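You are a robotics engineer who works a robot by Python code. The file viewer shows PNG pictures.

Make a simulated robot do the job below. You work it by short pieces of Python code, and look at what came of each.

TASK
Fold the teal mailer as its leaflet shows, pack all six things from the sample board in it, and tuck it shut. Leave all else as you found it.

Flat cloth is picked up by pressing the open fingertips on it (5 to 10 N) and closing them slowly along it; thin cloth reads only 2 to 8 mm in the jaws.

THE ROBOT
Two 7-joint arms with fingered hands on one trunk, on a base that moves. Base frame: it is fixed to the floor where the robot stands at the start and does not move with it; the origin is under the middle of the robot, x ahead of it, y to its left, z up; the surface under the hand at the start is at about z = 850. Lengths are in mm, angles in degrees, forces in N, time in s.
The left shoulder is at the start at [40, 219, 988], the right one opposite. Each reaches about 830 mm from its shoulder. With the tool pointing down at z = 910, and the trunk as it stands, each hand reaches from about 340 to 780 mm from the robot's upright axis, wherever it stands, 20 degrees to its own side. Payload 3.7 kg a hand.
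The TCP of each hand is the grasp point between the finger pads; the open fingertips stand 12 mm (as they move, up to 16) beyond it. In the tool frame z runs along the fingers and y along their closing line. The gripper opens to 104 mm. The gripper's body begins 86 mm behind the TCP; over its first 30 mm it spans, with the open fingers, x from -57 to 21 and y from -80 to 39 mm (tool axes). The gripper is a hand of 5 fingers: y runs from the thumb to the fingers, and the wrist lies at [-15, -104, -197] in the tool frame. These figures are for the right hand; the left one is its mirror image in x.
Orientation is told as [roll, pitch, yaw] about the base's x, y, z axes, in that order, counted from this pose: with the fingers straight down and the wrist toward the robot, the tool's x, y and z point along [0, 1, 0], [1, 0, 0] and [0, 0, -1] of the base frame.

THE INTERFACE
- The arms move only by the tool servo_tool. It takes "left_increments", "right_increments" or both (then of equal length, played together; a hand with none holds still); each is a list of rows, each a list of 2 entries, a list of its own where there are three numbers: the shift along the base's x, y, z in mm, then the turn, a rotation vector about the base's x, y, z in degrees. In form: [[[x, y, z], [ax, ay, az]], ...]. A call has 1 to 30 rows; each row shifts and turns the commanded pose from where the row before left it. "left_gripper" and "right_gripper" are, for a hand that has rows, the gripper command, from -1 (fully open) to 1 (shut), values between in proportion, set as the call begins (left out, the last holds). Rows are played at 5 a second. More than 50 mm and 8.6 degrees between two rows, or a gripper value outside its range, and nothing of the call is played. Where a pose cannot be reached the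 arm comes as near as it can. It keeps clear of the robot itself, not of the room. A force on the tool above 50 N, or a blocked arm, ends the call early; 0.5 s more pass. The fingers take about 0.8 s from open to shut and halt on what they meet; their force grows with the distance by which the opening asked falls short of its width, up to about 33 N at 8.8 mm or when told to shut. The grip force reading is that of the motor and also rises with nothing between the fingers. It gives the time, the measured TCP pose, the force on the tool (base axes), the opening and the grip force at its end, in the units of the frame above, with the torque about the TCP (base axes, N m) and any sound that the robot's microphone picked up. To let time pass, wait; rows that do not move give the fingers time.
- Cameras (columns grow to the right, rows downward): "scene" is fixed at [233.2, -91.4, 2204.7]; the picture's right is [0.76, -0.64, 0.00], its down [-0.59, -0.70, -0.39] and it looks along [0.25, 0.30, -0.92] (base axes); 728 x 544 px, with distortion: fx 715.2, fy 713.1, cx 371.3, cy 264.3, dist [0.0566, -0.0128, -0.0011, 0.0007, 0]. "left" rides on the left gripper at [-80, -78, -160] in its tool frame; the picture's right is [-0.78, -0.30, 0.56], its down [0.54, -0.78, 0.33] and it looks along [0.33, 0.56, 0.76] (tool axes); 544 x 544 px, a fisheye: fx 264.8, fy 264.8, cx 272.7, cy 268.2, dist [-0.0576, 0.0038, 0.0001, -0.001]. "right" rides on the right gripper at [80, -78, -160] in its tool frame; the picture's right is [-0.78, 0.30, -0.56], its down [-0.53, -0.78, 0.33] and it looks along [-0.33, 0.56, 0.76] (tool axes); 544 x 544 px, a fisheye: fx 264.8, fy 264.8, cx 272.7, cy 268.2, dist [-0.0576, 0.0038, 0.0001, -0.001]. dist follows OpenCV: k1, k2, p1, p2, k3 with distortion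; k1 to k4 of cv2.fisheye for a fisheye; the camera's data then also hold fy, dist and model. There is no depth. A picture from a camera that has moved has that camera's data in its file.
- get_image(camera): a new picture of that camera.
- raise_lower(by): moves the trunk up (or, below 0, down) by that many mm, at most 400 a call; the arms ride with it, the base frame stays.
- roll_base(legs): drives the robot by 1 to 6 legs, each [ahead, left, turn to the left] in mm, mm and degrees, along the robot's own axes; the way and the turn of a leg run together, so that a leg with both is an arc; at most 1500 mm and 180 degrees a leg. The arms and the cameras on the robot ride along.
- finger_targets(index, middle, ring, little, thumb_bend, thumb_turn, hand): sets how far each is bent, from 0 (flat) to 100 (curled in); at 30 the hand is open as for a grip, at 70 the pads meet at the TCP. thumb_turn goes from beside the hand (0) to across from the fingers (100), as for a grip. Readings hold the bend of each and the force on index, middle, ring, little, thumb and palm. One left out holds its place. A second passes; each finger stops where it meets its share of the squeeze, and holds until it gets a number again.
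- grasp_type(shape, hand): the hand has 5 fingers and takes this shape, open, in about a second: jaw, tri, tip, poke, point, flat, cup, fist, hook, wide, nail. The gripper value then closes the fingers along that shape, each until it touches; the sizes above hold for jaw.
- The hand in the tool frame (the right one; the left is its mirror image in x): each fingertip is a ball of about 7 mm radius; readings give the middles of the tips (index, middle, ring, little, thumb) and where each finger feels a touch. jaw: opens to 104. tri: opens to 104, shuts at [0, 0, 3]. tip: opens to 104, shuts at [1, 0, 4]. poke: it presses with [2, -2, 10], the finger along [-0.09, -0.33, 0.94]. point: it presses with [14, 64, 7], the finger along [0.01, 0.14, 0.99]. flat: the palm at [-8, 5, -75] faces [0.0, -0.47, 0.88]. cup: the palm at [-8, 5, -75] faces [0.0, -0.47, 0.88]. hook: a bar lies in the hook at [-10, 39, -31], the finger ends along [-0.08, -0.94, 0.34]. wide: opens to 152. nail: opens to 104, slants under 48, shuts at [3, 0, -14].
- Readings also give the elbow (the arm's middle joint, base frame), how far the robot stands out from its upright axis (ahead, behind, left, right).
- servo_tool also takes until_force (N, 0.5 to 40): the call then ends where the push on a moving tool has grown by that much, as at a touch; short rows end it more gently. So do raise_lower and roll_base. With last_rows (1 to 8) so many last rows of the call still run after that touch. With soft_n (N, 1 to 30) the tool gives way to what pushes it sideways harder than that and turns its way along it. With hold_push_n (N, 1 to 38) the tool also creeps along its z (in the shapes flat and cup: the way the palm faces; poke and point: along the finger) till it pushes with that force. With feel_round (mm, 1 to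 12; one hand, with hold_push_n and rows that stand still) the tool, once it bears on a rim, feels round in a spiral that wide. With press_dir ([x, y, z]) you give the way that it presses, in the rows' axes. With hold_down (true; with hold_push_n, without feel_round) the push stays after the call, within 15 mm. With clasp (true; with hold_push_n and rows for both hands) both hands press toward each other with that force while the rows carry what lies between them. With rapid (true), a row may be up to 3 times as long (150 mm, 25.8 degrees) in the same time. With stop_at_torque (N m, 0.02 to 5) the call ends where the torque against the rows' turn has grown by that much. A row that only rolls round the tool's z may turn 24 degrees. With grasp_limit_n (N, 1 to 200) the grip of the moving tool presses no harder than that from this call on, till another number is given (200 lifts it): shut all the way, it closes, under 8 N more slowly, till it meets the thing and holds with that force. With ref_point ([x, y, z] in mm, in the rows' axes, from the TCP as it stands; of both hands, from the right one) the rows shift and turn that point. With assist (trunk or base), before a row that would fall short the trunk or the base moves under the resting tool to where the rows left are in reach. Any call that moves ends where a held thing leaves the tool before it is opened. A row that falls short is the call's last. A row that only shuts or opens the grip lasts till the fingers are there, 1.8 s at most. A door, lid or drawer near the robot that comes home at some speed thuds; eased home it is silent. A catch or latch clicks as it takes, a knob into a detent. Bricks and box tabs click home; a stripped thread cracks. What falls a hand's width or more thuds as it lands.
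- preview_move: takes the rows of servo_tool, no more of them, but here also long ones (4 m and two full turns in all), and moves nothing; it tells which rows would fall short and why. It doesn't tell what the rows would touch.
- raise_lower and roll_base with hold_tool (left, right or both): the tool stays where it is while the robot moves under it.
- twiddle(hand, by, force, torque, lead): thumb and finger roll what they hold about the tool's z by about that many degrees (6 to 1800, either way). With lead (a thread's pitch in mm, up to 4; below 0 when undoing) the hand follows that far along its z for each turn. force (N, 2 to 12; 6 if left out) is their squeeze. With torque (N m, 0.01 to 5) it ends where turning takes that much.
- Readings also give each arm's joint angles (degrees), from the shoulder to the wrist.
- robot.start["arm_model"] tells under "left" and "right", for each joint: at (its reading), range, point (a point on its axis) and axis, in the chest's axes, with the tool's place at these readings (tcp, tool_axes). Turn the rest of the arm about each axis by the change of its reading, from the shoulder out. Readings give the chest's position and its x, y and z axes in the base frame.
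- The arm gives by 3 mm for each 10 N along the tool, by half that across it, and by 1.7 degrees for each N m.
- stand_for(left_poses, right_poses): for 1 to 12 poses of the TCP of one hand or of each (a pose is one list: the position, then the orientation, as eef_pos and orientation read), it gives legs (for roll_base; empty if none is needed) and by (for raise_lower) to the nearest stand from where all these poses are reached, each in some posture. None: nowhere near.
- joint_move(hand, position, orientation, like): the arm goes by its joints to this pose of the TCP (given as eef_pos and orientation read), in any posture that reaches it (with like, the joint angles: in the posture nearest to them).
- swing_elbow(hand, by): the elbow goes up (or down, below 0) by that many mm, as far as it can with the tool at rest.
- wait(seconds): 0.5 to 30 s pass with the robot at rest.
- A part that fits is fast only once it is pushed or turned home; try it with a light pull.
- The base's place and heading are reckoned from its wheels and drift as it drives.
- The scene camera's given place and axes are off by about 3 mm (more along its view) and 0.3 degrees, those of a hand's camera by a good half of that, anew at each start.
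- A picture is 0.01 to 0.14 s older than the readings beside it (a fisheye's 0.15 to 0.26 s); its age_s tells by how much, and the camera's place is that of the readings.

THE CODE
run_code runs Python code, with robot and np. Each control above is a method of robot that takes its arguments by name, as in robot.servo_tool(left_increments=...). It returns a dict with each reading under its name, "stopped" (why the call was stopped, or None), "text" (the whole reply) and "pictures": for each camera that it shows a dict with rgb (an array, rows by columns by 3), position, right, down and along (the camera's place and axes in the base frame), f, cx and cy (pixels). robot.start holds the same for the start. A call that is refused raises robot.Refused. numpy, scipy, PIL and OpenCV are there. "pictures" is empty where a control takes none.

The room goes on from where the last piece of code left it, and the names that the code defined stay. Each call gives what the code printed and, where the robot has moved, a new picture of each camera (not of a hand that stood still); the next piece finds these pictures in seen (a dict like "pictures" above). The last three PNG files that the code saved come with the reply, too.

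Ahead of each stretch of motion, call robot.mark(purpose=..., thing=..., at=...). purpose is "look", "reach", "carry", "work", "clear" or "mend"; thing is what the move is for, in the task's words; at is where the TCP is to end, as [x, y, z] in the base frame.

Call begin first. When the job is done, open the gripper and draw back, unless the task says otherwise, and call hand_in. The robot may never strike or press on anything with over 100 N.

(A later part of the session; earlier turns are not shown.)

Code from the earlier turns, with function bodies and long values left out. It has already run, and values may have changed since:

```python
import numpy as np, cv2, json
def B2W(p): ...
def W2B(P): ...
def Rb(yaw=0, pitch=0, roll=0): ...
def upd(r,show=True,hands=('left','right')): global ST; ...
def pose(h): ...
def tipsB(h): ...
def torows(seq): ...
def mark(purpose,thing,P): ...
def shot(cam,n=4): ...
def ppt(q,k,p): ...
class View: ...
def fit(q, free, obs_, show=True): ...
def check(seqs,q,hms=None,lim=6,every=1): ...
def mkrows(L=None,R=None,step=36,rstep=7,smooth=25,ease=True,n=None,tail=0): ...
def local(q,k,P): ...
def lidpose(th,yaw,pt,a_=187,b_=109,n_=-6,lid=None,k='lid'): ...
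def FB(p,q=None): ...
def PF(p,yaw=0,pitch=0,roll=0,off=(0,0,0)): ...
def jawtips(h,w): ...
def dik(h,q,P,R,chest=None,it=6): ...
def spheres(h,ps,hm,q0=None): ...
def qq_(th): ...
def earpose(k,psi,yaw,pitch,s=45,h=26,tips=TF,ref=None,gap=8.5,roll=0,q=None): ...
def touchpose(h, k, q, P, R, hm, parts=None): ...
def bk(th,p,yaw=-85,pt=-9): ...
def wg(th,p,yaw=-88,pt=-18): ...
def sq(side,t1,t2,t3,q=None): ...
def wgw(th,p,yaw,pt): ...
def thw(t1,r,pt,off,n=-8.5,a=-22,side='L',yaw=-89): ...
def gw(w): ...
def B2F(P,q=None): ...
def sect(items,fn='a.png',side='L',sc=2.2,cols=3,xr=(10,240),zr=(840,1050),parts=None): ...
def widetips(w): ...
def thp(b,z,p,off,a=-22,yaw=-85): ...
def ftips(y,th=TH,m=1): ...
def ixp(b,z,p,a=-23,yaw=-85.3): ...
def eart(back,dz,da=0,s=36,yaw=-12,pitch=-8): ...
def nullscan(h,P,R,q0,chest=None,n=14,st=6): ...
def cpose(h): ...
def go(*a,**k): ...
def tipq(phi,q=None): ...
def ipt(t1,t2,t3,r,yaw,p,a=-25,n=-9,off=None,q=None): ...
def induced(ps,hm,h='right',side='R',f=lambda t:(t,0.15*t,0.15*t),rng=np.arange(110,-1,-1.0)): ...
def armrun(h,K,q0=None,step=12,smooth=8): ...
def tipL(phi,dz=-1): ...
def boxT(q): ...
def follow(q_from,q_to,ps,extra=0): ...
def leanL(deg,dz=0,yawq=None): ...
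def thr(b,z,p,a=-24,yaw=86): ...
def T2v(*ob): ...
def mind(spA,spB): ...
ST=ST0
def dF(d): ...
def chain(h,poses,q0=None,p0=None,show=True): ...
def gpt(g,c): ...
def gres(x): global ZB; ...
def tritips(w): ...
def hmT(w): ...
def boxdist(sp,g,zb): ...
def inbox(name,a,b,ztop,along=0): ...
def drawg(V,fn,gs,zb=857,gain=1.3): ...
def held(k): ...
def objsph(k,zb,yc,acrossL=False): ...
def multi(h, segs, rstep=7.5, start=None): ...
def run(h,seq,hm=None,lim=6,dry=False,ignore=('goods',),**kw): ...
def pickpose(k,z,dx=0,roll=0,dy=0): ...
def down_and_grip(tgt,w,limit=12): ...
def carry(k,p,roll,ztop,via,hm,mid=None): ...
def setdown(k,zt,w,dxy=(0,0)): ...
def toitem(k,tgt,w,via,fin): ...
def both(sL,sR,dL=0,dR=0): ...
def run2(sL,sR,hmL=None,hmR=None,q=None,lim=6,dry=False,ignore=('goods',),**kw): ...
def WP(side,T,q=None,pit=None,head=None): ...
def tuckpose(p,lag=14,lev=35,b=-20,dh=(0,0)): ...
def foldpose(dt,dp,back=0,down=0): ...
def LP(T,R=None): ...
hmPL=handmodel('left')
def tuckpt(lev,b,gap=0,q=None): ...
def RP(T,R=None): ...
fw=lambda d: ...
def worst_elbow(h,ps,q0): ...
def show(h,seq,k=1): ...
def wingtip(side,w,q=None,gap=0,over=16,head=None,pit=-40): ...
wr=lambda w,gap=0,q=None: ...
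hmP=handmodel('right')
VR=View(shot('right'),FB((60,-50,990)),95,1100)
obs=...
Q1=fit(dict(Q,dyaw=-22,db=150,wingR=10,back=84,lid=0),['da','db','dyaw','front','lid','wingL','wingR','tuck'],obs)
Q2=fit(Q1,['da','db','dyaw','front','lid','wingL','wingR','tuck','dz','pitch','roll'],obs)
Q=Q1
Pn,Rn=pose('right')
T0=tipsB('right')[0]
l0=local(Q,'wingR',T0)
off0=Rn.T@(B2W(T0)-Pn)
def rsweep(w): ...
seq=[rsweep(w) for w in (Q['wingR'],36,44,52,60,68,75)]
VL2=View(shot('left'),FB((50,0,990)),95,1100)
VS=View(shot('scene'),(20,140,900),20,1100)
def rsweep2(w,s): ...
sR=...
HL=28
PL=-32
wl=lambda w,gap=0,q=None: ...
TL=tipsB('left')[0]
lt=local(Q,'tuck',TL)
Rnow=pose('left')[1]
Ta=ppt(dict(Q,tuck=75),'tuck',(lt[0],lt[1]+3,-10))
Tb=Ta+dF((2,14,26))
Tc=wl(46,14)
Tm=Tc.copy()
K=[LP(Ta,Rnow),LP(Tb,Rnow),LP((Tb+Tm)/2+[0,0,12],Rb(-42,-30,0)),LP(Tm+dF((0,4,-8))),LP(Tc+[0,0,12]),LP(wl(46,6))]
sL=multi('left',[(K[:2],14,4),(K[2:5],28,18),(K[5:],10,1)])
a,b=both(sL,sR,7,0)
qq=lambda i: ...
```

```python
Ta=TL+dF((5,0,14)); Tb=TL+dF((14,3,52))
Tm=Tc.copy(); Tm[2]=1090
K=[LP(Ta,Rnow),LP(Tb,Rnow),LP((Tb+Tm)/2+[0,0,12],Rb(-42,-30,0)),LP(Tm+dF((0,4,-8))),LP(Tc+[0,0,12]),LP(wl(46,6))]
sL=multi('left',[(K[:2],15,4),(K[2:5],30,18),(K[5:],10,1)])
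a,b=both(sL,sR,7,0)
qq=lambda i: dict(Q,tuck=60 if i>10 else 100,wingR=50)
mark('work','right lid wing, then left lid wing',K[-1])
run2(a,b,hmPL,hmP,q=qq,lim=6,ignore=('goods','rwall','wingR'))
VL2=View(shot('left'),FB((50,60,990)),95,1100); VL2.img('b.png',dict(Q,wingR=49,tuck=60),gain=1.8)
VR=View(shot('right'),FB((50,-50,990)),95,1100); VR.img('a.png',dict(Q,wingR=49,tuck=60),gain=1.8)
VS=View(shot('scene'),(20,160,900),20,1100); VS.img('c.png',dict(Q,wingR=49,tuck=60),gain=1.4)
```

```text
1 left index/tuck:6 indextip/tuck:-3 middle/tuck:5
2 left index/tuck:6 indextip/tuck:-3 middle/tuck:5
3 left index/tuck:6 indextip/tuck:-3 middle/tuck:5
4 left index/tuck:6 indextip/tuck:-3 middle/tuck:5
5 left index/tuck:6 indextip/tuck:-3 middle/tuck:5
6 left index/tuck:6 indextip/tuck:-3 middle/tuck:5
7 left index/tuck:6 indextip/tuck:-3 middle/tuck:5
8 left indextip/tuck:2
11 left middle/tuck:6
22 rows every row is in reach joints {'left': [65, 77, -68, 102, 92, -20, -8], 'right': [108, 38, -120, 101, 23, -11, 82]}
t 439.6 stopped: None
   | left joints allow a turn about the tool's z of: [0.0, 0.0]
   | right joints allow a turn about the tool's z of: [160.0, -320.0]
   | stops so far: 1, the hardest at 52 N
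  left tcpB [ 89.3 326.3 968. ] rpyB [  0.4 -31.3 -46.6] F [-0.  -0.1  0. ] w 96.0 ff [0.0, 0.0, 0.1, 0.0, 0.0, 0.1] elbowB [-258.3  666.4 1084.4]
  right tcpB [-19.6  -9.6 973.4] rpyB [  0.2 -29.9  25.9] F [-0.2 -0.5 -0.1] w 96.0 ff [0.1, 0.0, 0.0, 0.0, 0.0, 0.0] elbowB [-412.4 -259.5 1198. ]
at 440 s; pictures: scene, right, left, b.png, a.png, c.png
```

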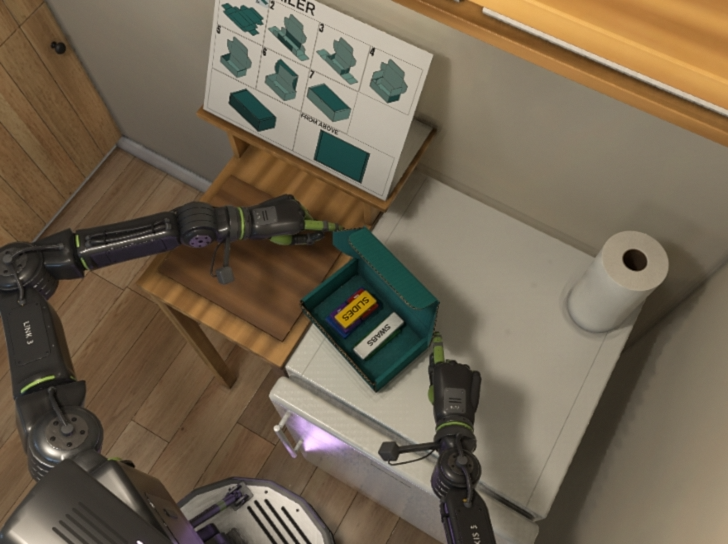

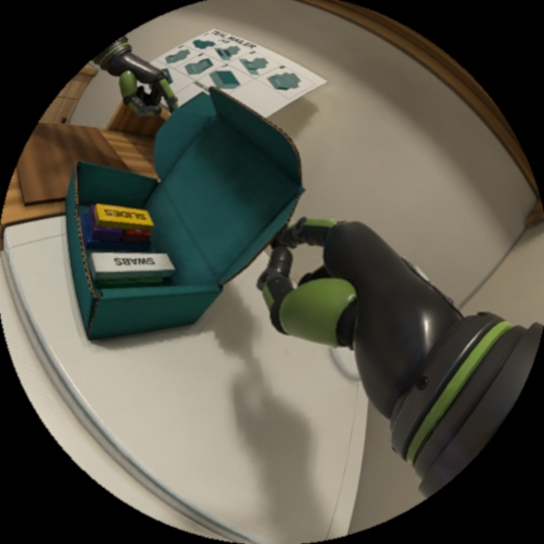

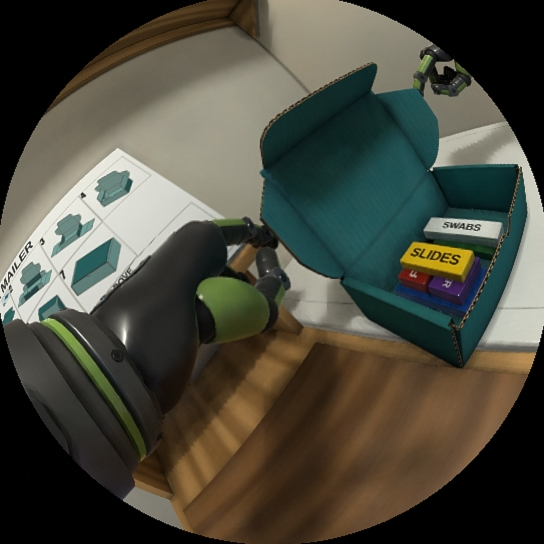

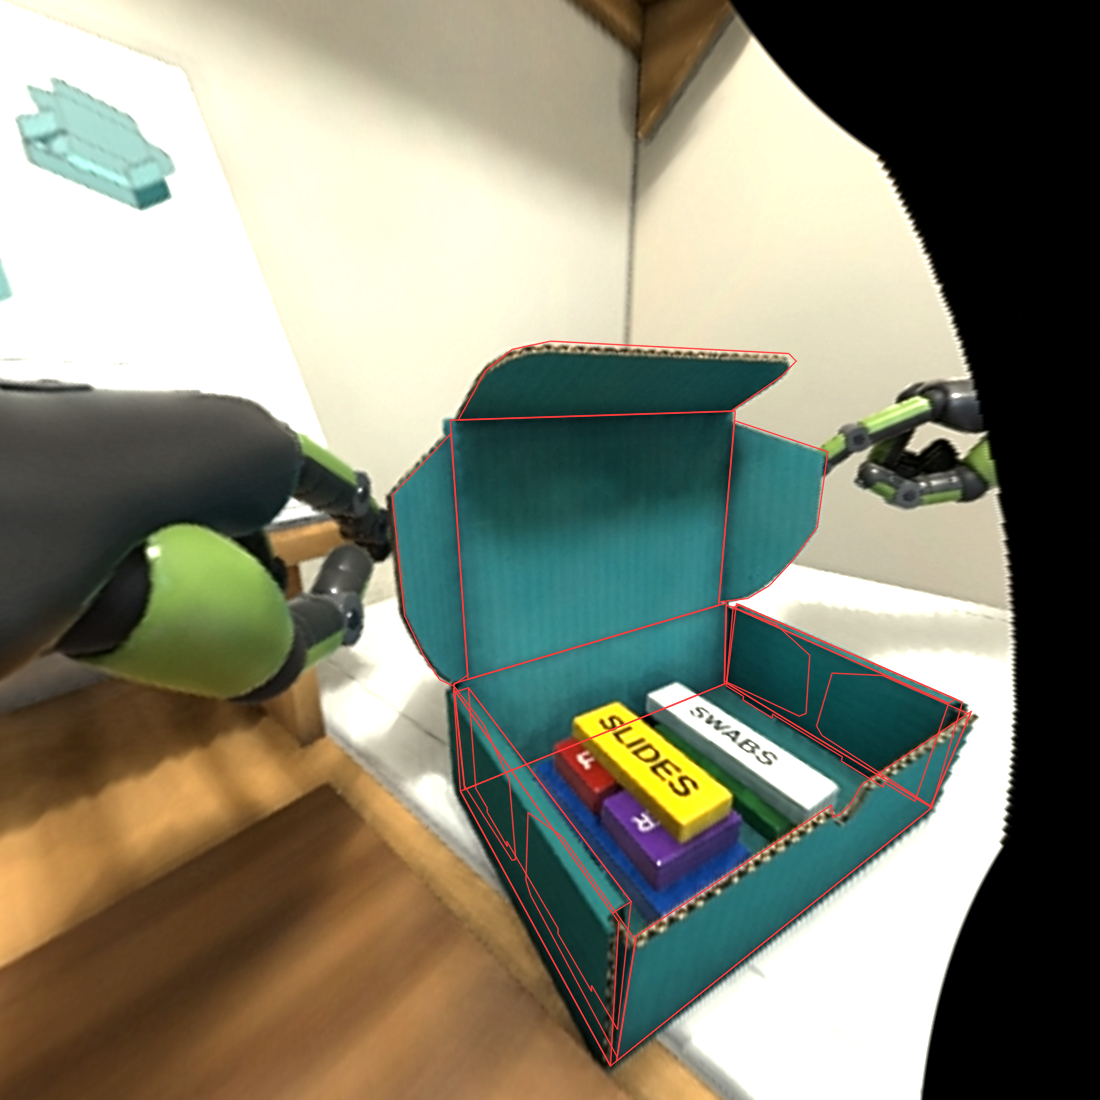

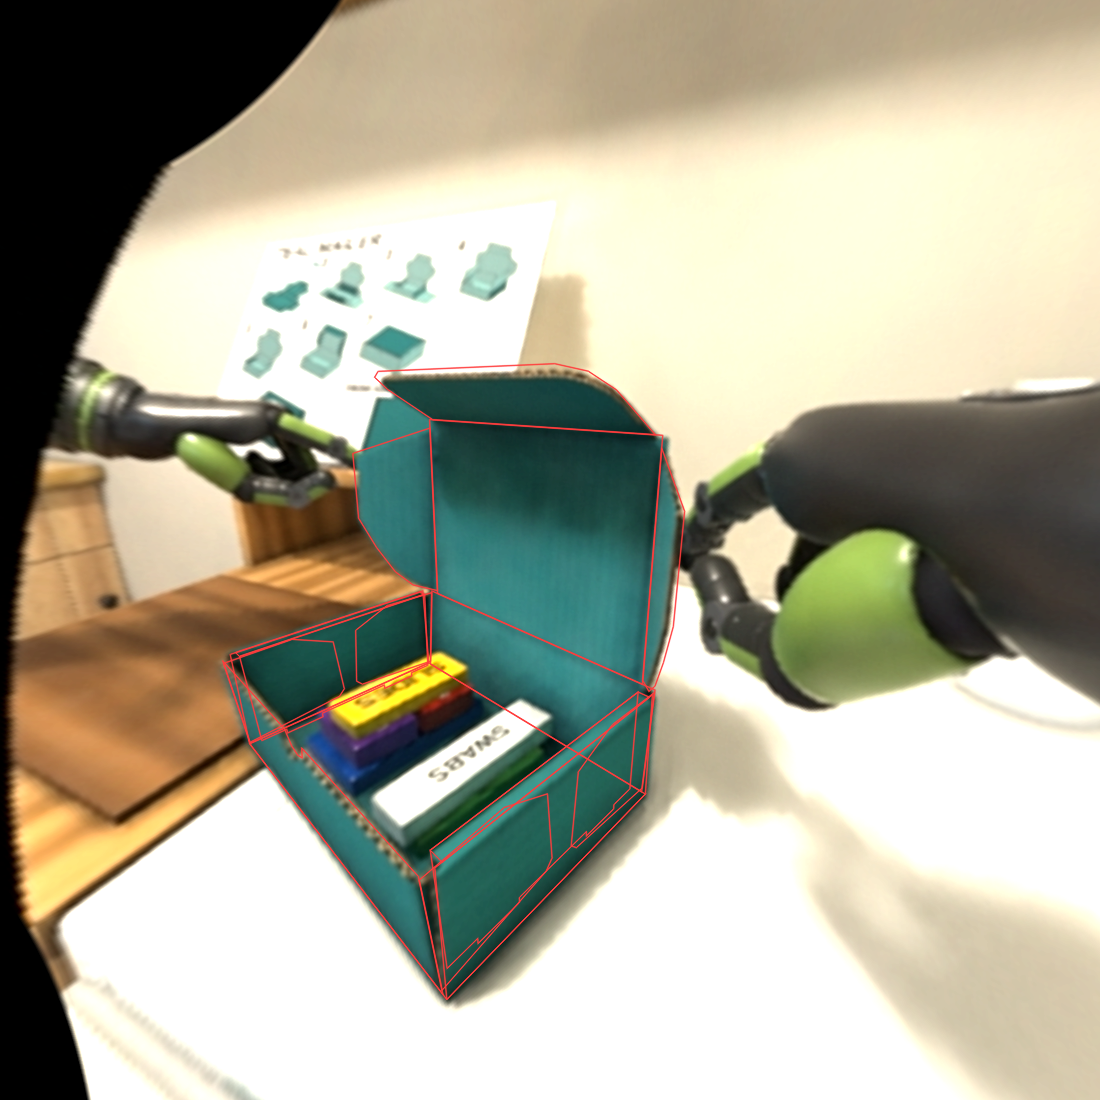

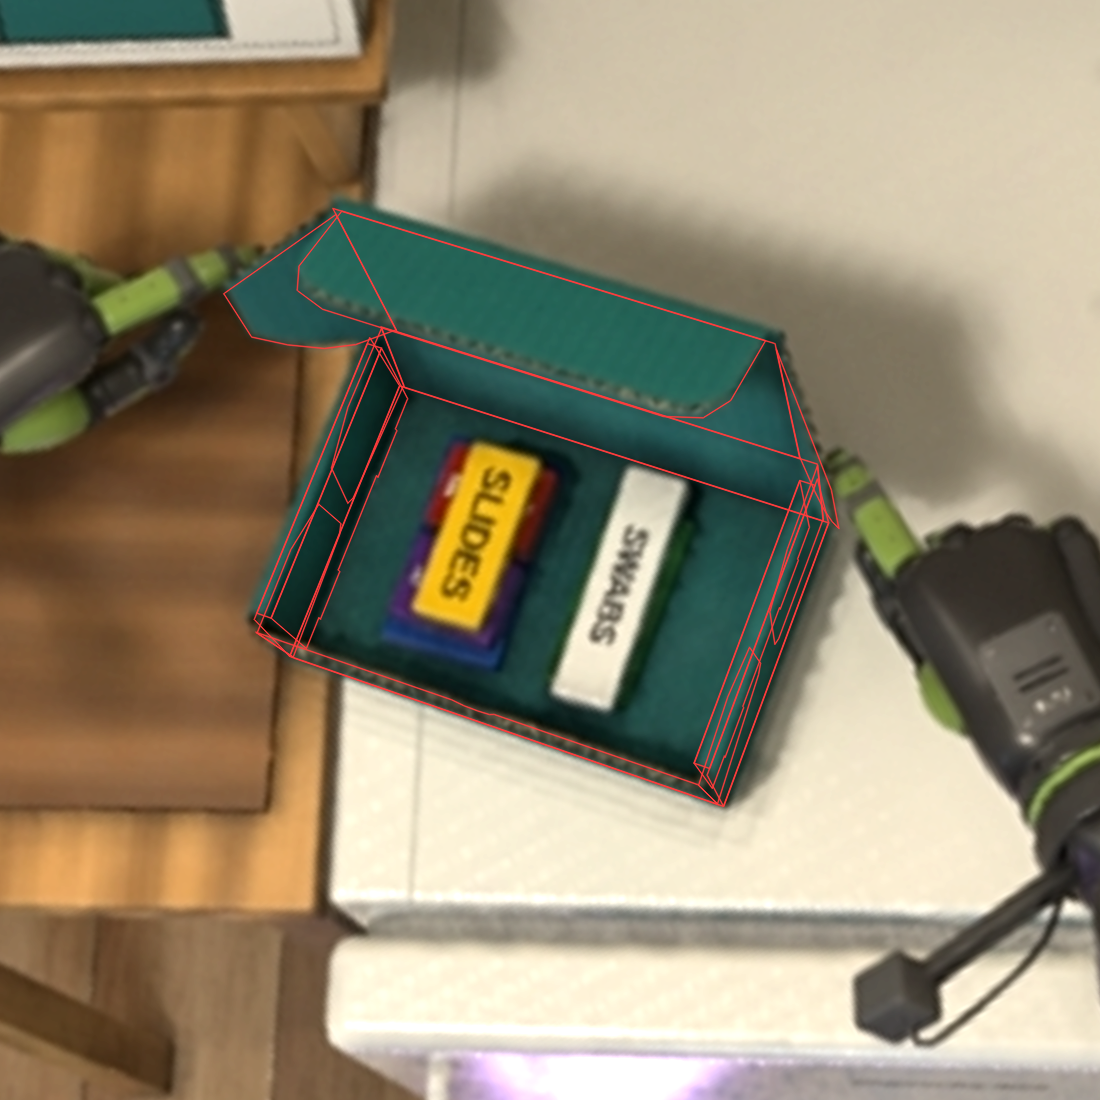

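```python
print(ST['left_joint angles'],ST['right_joint angles'])
Q.update(tuck=62,wingR=49,wingL=46,lid=3.5)
ws=[47,52,60,69,78,87,94,98]
sL=[pose('left')]+[LP(wl(w)) for w in ws]
sR=[pose('right')]+[rsweep2(max(w,50),1.25) for w in ws]
print(local(Q,'wingL',tipsB('left')[0]),local(Q,'wingR',tipsB('right')[0]))
print([np.round(W2B(p[0]),1) for p in sL[:3]],[np.round(W2B(p[0]),1) for p in sR[:3]])
mark('work','both lid wings',sR[-1])
run2(sL,sR,hmPL,hmP,q=lambda i: dict(Q,wingL=ws[i-1],wingR=ws[i-1]),lim=4,ignore=('goods','rwall','index/wing','indextip/wing'))
q=dict(Q,wingL=98,wingR=98)
VL2=View(shot('left'),FB((50,60,990)),95,1100); VL2.img('b.png',q,gain=1.8)
VR=View(shot('right'),FB((50,-50,990)),95,1100); VR.img('a.png',q,gain=1.8)
VS=View(shot('scene'),(20,160,900),20,1100); VS.img('c.png',q,gain=1.4)
```

```text
[63.8, 77.0, -66.4, 102.7, 88.5, -20.9, -5.4] [109.0, 37.6, -121.1, 101.7, 22.6, -11.1, 83.6]
[217.5 140.1 -17.4] [ 221.5 -138.1   -6. ]
[array([ 89.3, 326.3, 968. ]), array([ 86.5, 322.6, 970.1]), array([ 82.2, 320.1, 970.2])] [array([-19.6,  -9.6, 973.4]), array([-20.2, -11.7, 973.3]), array([-20.9, -10.4, 973.4])]
8 rows every row is in reach joints {'left': [62, 77, -66, 111, 66, -22, 18], 'right': [107, 35, -118, 104, 22, -18, 85]}
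t 441.7 stopped: None
   | left_touch: [[-16.8, 67.1, 6.2], -, -, -, -]
   | right_touch: [[17.9, 65.7, 6.0], -, -, -, -]
   | left joints allow a turn about the tool's z of: [0.0, 0.0]
   | right joints allow a turn about the tool's z of: [150.0, -330.0]
   | stops so far: 1, the hardest at 52 N
  left tcpB [ 56.9 293.7 971.3] rpyB [ -0.1 -31.8 -46.3] F [ 1.5  2.7 -0.4] w 96.0 ff [2.5, 0.1, 0.0, 0.1, 0.0, 0.0] elbowB [-260.4  667.3 1087.1]
  right tcpB [-24.9  23.3 974. ] rpyB [  0.3 -29.9  25.9] F [-0.3 -1.1 -0.2] w 96.0 ff [2.1, 0.0, 0.0, 0.0, 0.0, 0.0] elbowB [-401.3 -255.8 1192. ]
at 442 s; pictures: scene, right, left, b.png, a.png, c.png
```

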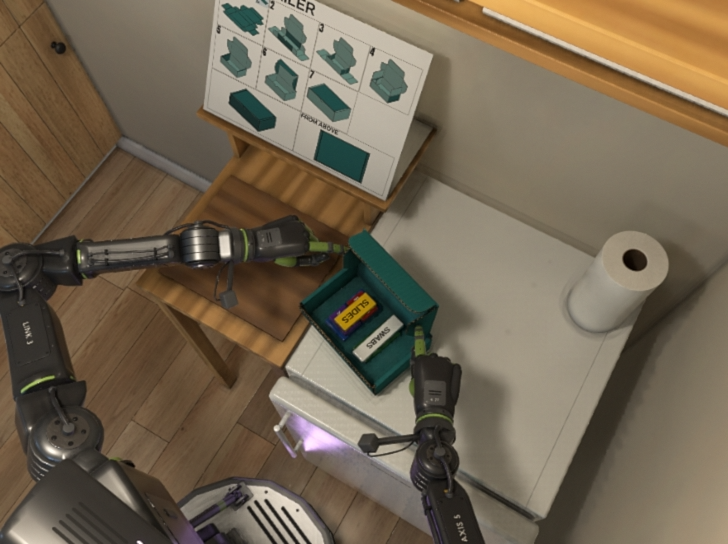

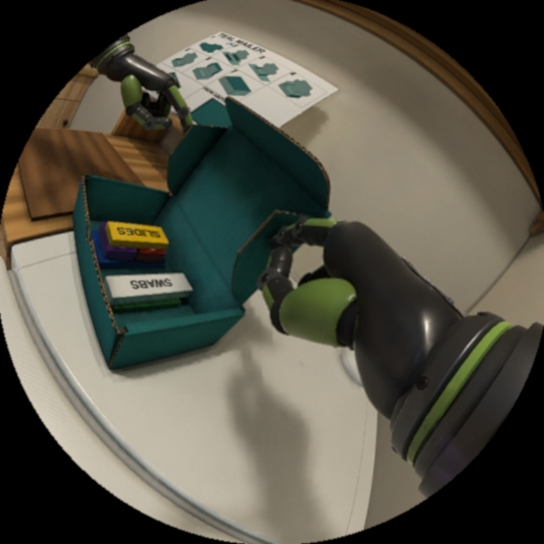

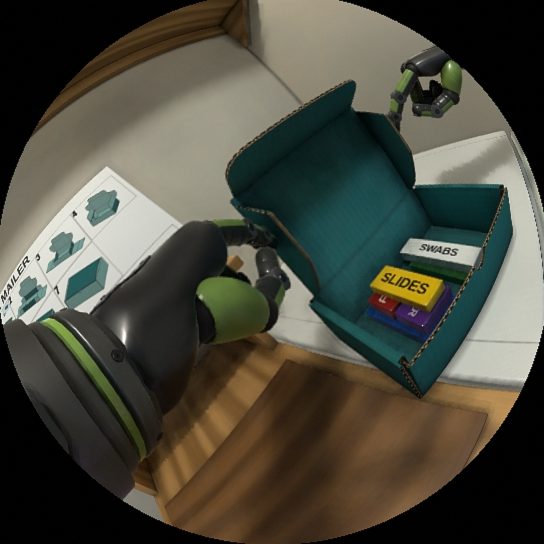

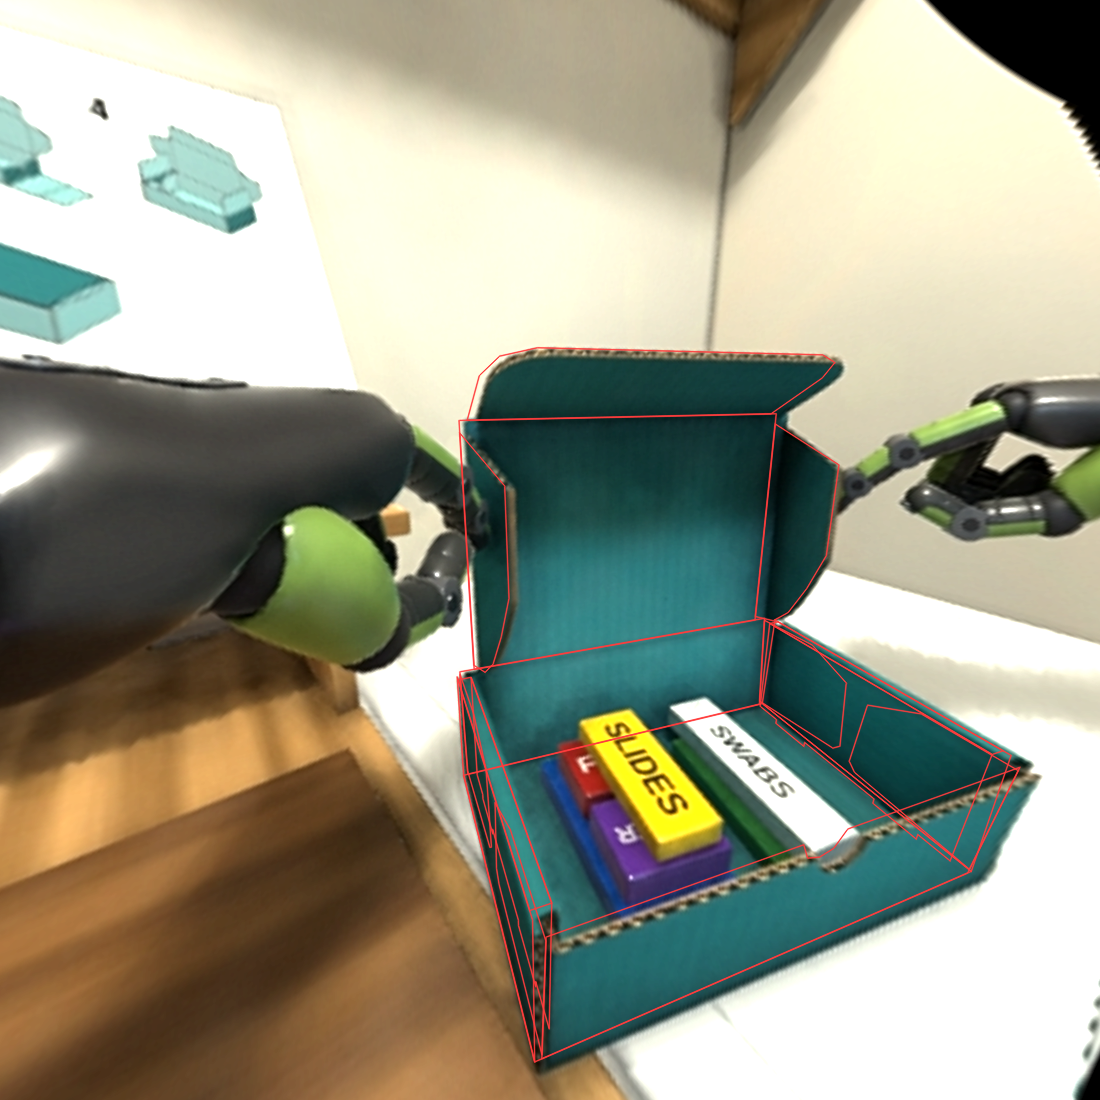

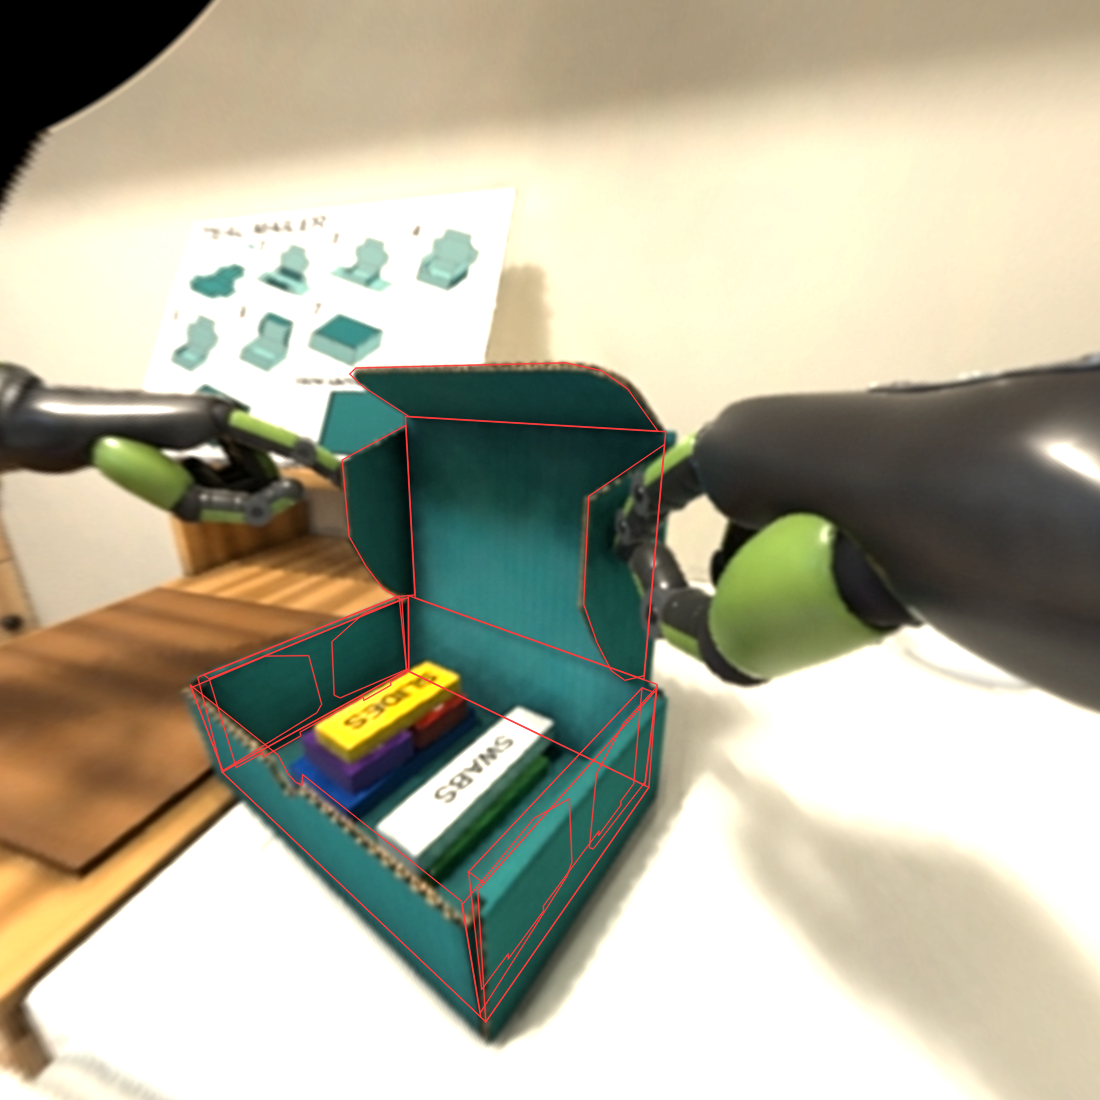

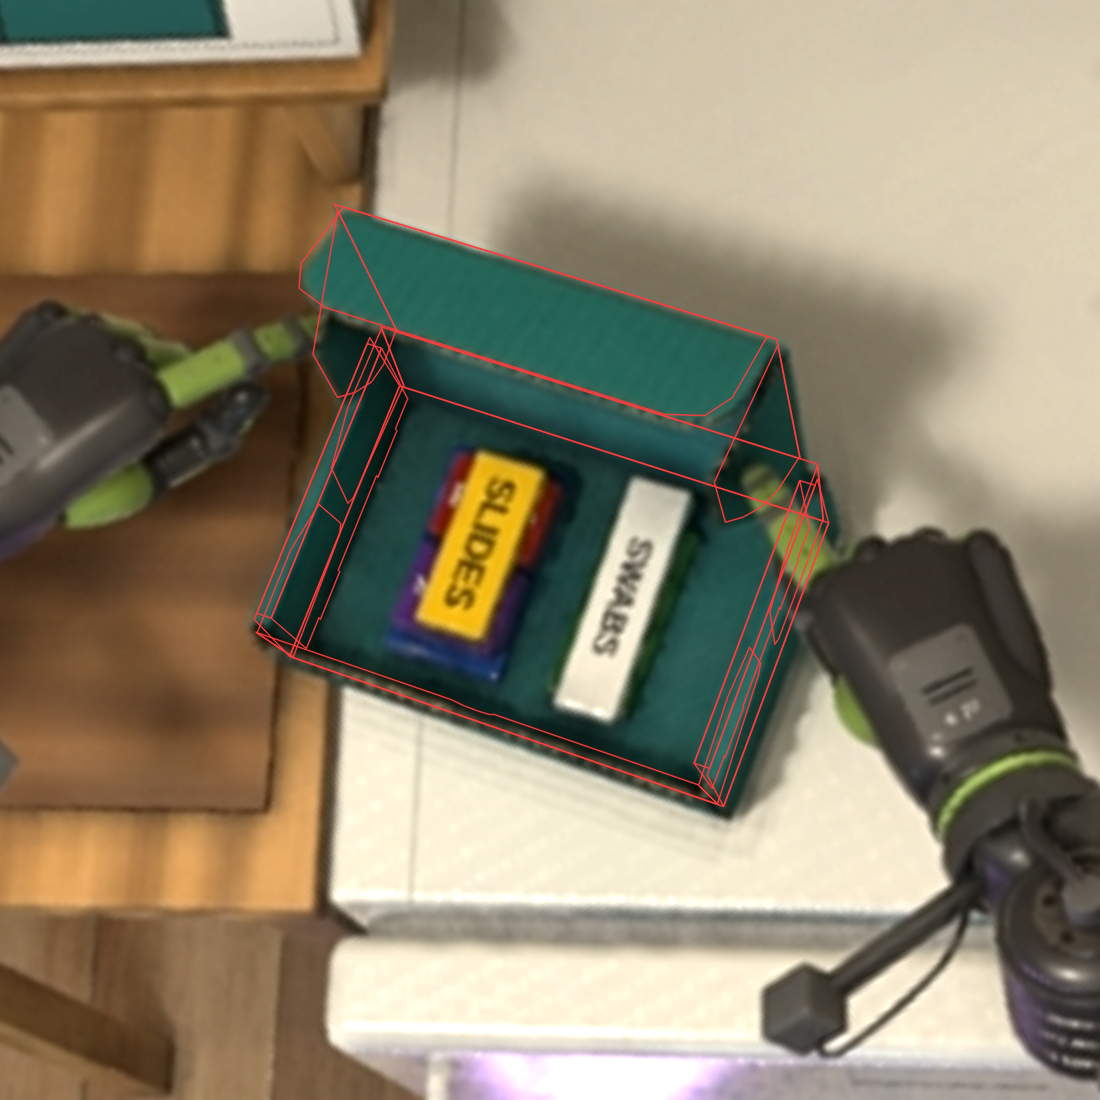

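```python
obs=[(VL2,(560,948),'front',(-133.3,104)),(VL2,(1035,780),'front',(-133.3,-104)),(VL2,(838,862),'front',(-123,0)),(VL2,(543,1070),'floor',(-70,107.5,-1.5)),(VL2,(987,878),'floor',(-70,-107.5,-1.5)),(VL2,(469,422),'lid',(268.5,96)),(VL2,(787,416),'lid',(268.5,-96)),(VL2,(512,488),'wingL',(243.5,152.5)),(VL2,(515,603),'wingL',(195,152.5)),(VL2,(838,468),'wingR',(243.5,-152.5)),(VL2,(830,558),'wingR',(195,-152.5)),(VL2,(535,352),'tuck',(328,72)),(VL2,(829,357),'tuck',(328,-72)),
(VR,(494,1043),'floor',(-70,-107.5,-1.5)),(VR,(677,433),'lid',(268.5,-96)),(VR,(585,499),'wingR',(243.5,-152.5)),(VR,(581,606),'wingR',(195,-152.5)),(VR,(343,464),'wingL',(243.5,152.5)),(VR,(348,537),'wingL',(195,152.5)),(VR,(408,598),'back',(133.5,100)),(VR,(189,692),'front',(-133.3,104)),(VR,(470,920),'front',(-133.3,-104)),(VR,(293,790),'front',(-123,0)),(VR,(408,419),'lid',(268.5,96))]
Q=fit(dict(Q,wingL=98,wingR=98),['da','db','dyaw','front','lid','wingL','wingR','tuck'],obs)
lL=local(Q,'wingL',tipsB('left')[0]); lR=local(Q,'wingR',tipsB('right')[0]); print(lL,lR)
for dl in (0,15,30,45,52,58):
    q=dict(Q,lid=Q['lid']+dl); print(dl,'phi',round(180-q['back']-q['lid']),B2F(ppt(q,'wingL',lL)),B2F(ppt(q,'wingR',lR)),'tuck tip',B2F(ppt(q,'tuck',(328,0))),'wing low',[np.round(B2F(ppt(q,'wingL',p))).tolist() for p in [(141,115),(152,128),(172,141),(195,152.5)]])
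```

```text
{'da': np.float64(12.7), 'db': np.float64(161.2), 'dyaw': np.float64(-18.3), 'front': np.float64(83.5), 'lid': np.float64(3.9), 'wingL': np.float64(96.7), 'wingR': np.float64(102.1), 'tuck': np.float64(62.3)} res [ 0.4 -1.3 -1.5 -3.2 -0.9  0.7  0.4 -0.4 -1.3 -0.2 -1.5 -0.  -2.2 -0.1 -0.5 -0.3 -1.  -1.5 -0.2 -1.2 -1.5  0.1  4.  -5.2  0.5 -1.  -0.4 -1.4 -2.  -2.5  1.1
 -0.4  0.6 -0.3  0.3 -1.7 -0.3  0.5  1.8  1.4 -0.5 -1.5 -2.2 -3.1 -0.2  0.2  0.  -1.5]
[219.9 133.2 -12.2] [ 220.9 -138.8   -9.1]
0 phi 92 [  40.6  103.8 1003.4] [  35.2  -95.9 1004.6] tuck tip [  29.1   -0.  1080.2] wing low [[57.0, 94.0, 924.0], [45.0, 92.0, 935.0], [33.0, 91.0, 956.0], [22.0, 89.0, 979.0]]
15 phi 77 [ 19.1 103.8 991.3] [ 13.6 -95.9 991.1] tuck tip [ -11.9   -0.  1062.5] wing low [[56.0, 94.0, 919.0], [41.0, 92.0, 927.0], [24.0, 91.0, 943.0], [7.0, 89.0, 963.0]]
30 phi 62 [  1.4 103.8 974.1] [ -3.8 -95.9 972.4] tuck tip [ -46.9   -0.  1034.8] wing low [[56.0, 94.0, 913.0], [39.0, 92.0, 917.0], [18.0, 91.0, 929.0], [-3.0, 89.0, 944.0]]
45 phi 47 [-11.2 103.8 952.8] [-15.8 -95.9 949.9] tuck tip [-73.6  -0.  999. ] wing low [[57.0, 94.0, 908.0], [40.0, 92.0, 908.0], [17.0, 91.0, 913.0], [-7.0, 89.0, 923.0]]
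52 phi 40 [-15.  103.8 942. ] [-19.3 -95.9 938.5] tuck tip [-82.6  -0.  980.2] wing low [[58.0, 94.0, 906.0], [41.0, 92.0, 903.0], [18.0, 91.0, 906.0], [-7.0, 89.0, 912.0]]
58 phi 34 [-17.3 103.8 932.3] [-21.1 -95.9 928.4] tuck tip [-88.5  -0.  963.3] wing low [[59.0, 94.0, 904.0], [43.0, 92.0, 900.0], [19.0, 91.0, 900.0], [-7.0, 89.0, 904.0]]
at 442 s; pictures: none, as the robot has not moved
```

```python
PLc,RLc=pose('left'); PRc,RRc=pose('right')
offL=RLc.T@(B2W(tipsB('left')[0])-PLc); offR=RRc.T@(B2W(tipsB('right')[0])-PRc)
def lidmove(dl,down=0,out=0):
    q=dict(Q,lid=Q['lid']+dl)
    TLx=ppt(q,'wingL',lL)+dF((0,out,-down)); TRx=ppt(q,'wingR',lR)+dF((0,-out,-down))
    return (B2W(TLx)-RLc@offL,RLc),(B2W(TRx)-RRc@offR,RRc)
DL=[(0,0),(2.5,1.5),(8,2.5),(15,2.5),(22,2.5),(29,2.5),(36,2),(43,1.5),(49,1),(52,0.5)]
sL=[lidmove(*d)[0] for d in DL]; sR=[lidmove(*d)[1] for d in DL]
mark('work','lid of the mailer',sR[-1])
run2(sL,sR,hmPL,hmP,q=lambda i: dict(Q,lid=Q['lid']+DL[i][0]),lim=7,ignore=('goods','rwall','index/wing','indextip/wing'))
q=dict(Q,lid=Q['lid']+52)
VL2=View(shot('left'),FB((0,60,950)),95,1100); VL2.img('b.png',q,gain=1.8)
VR=View(shot('right'),FB((0,-50,950)),95,1100); VR.img('a.png',q,gain=1.8)
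VS=View(shot('scene'),(20,160,900),20,1100); VS.img('c.png',q,gain=1.4)
```

```text
9 rows every row is in reach joints {'left': [43, 83, -61, 120, 31, -13, 49], 'right': [92, 41, -111, 114, 7, -27, 86]}
t 444.3 stopped: None
   | left joints allow a turn about the tool's z of: [0.0, -140.0]
   | right joints allow a turn about the tool's z of: [140.0, -310.0]
   | stops so far: 1, the hardest at 52 N
  left tcpB [  3.4 311.1 907.9] rpyB [ -0.1 -32.  -46.4] F [ 1.5 -0.1 -0.4] w 96.0 ff [0.0, 0.0, 0.0, 0.1, 0.0, 0.0] elbowB [-293.9  685.2 1089.7]
  right tcpB [-76.   40.4 907.7] rpyB [  0.1 -29.9  26. ] F [ 0.5  0.6 -0.2] w 96.0 ff [0.0, 0.1, 0.1, 0.0, 0.0, 0.1] elbowB [-416.2 -274.2 1125.2]
at 444 s; pictures: scene, right, left, b.png, a.png, c.png
```

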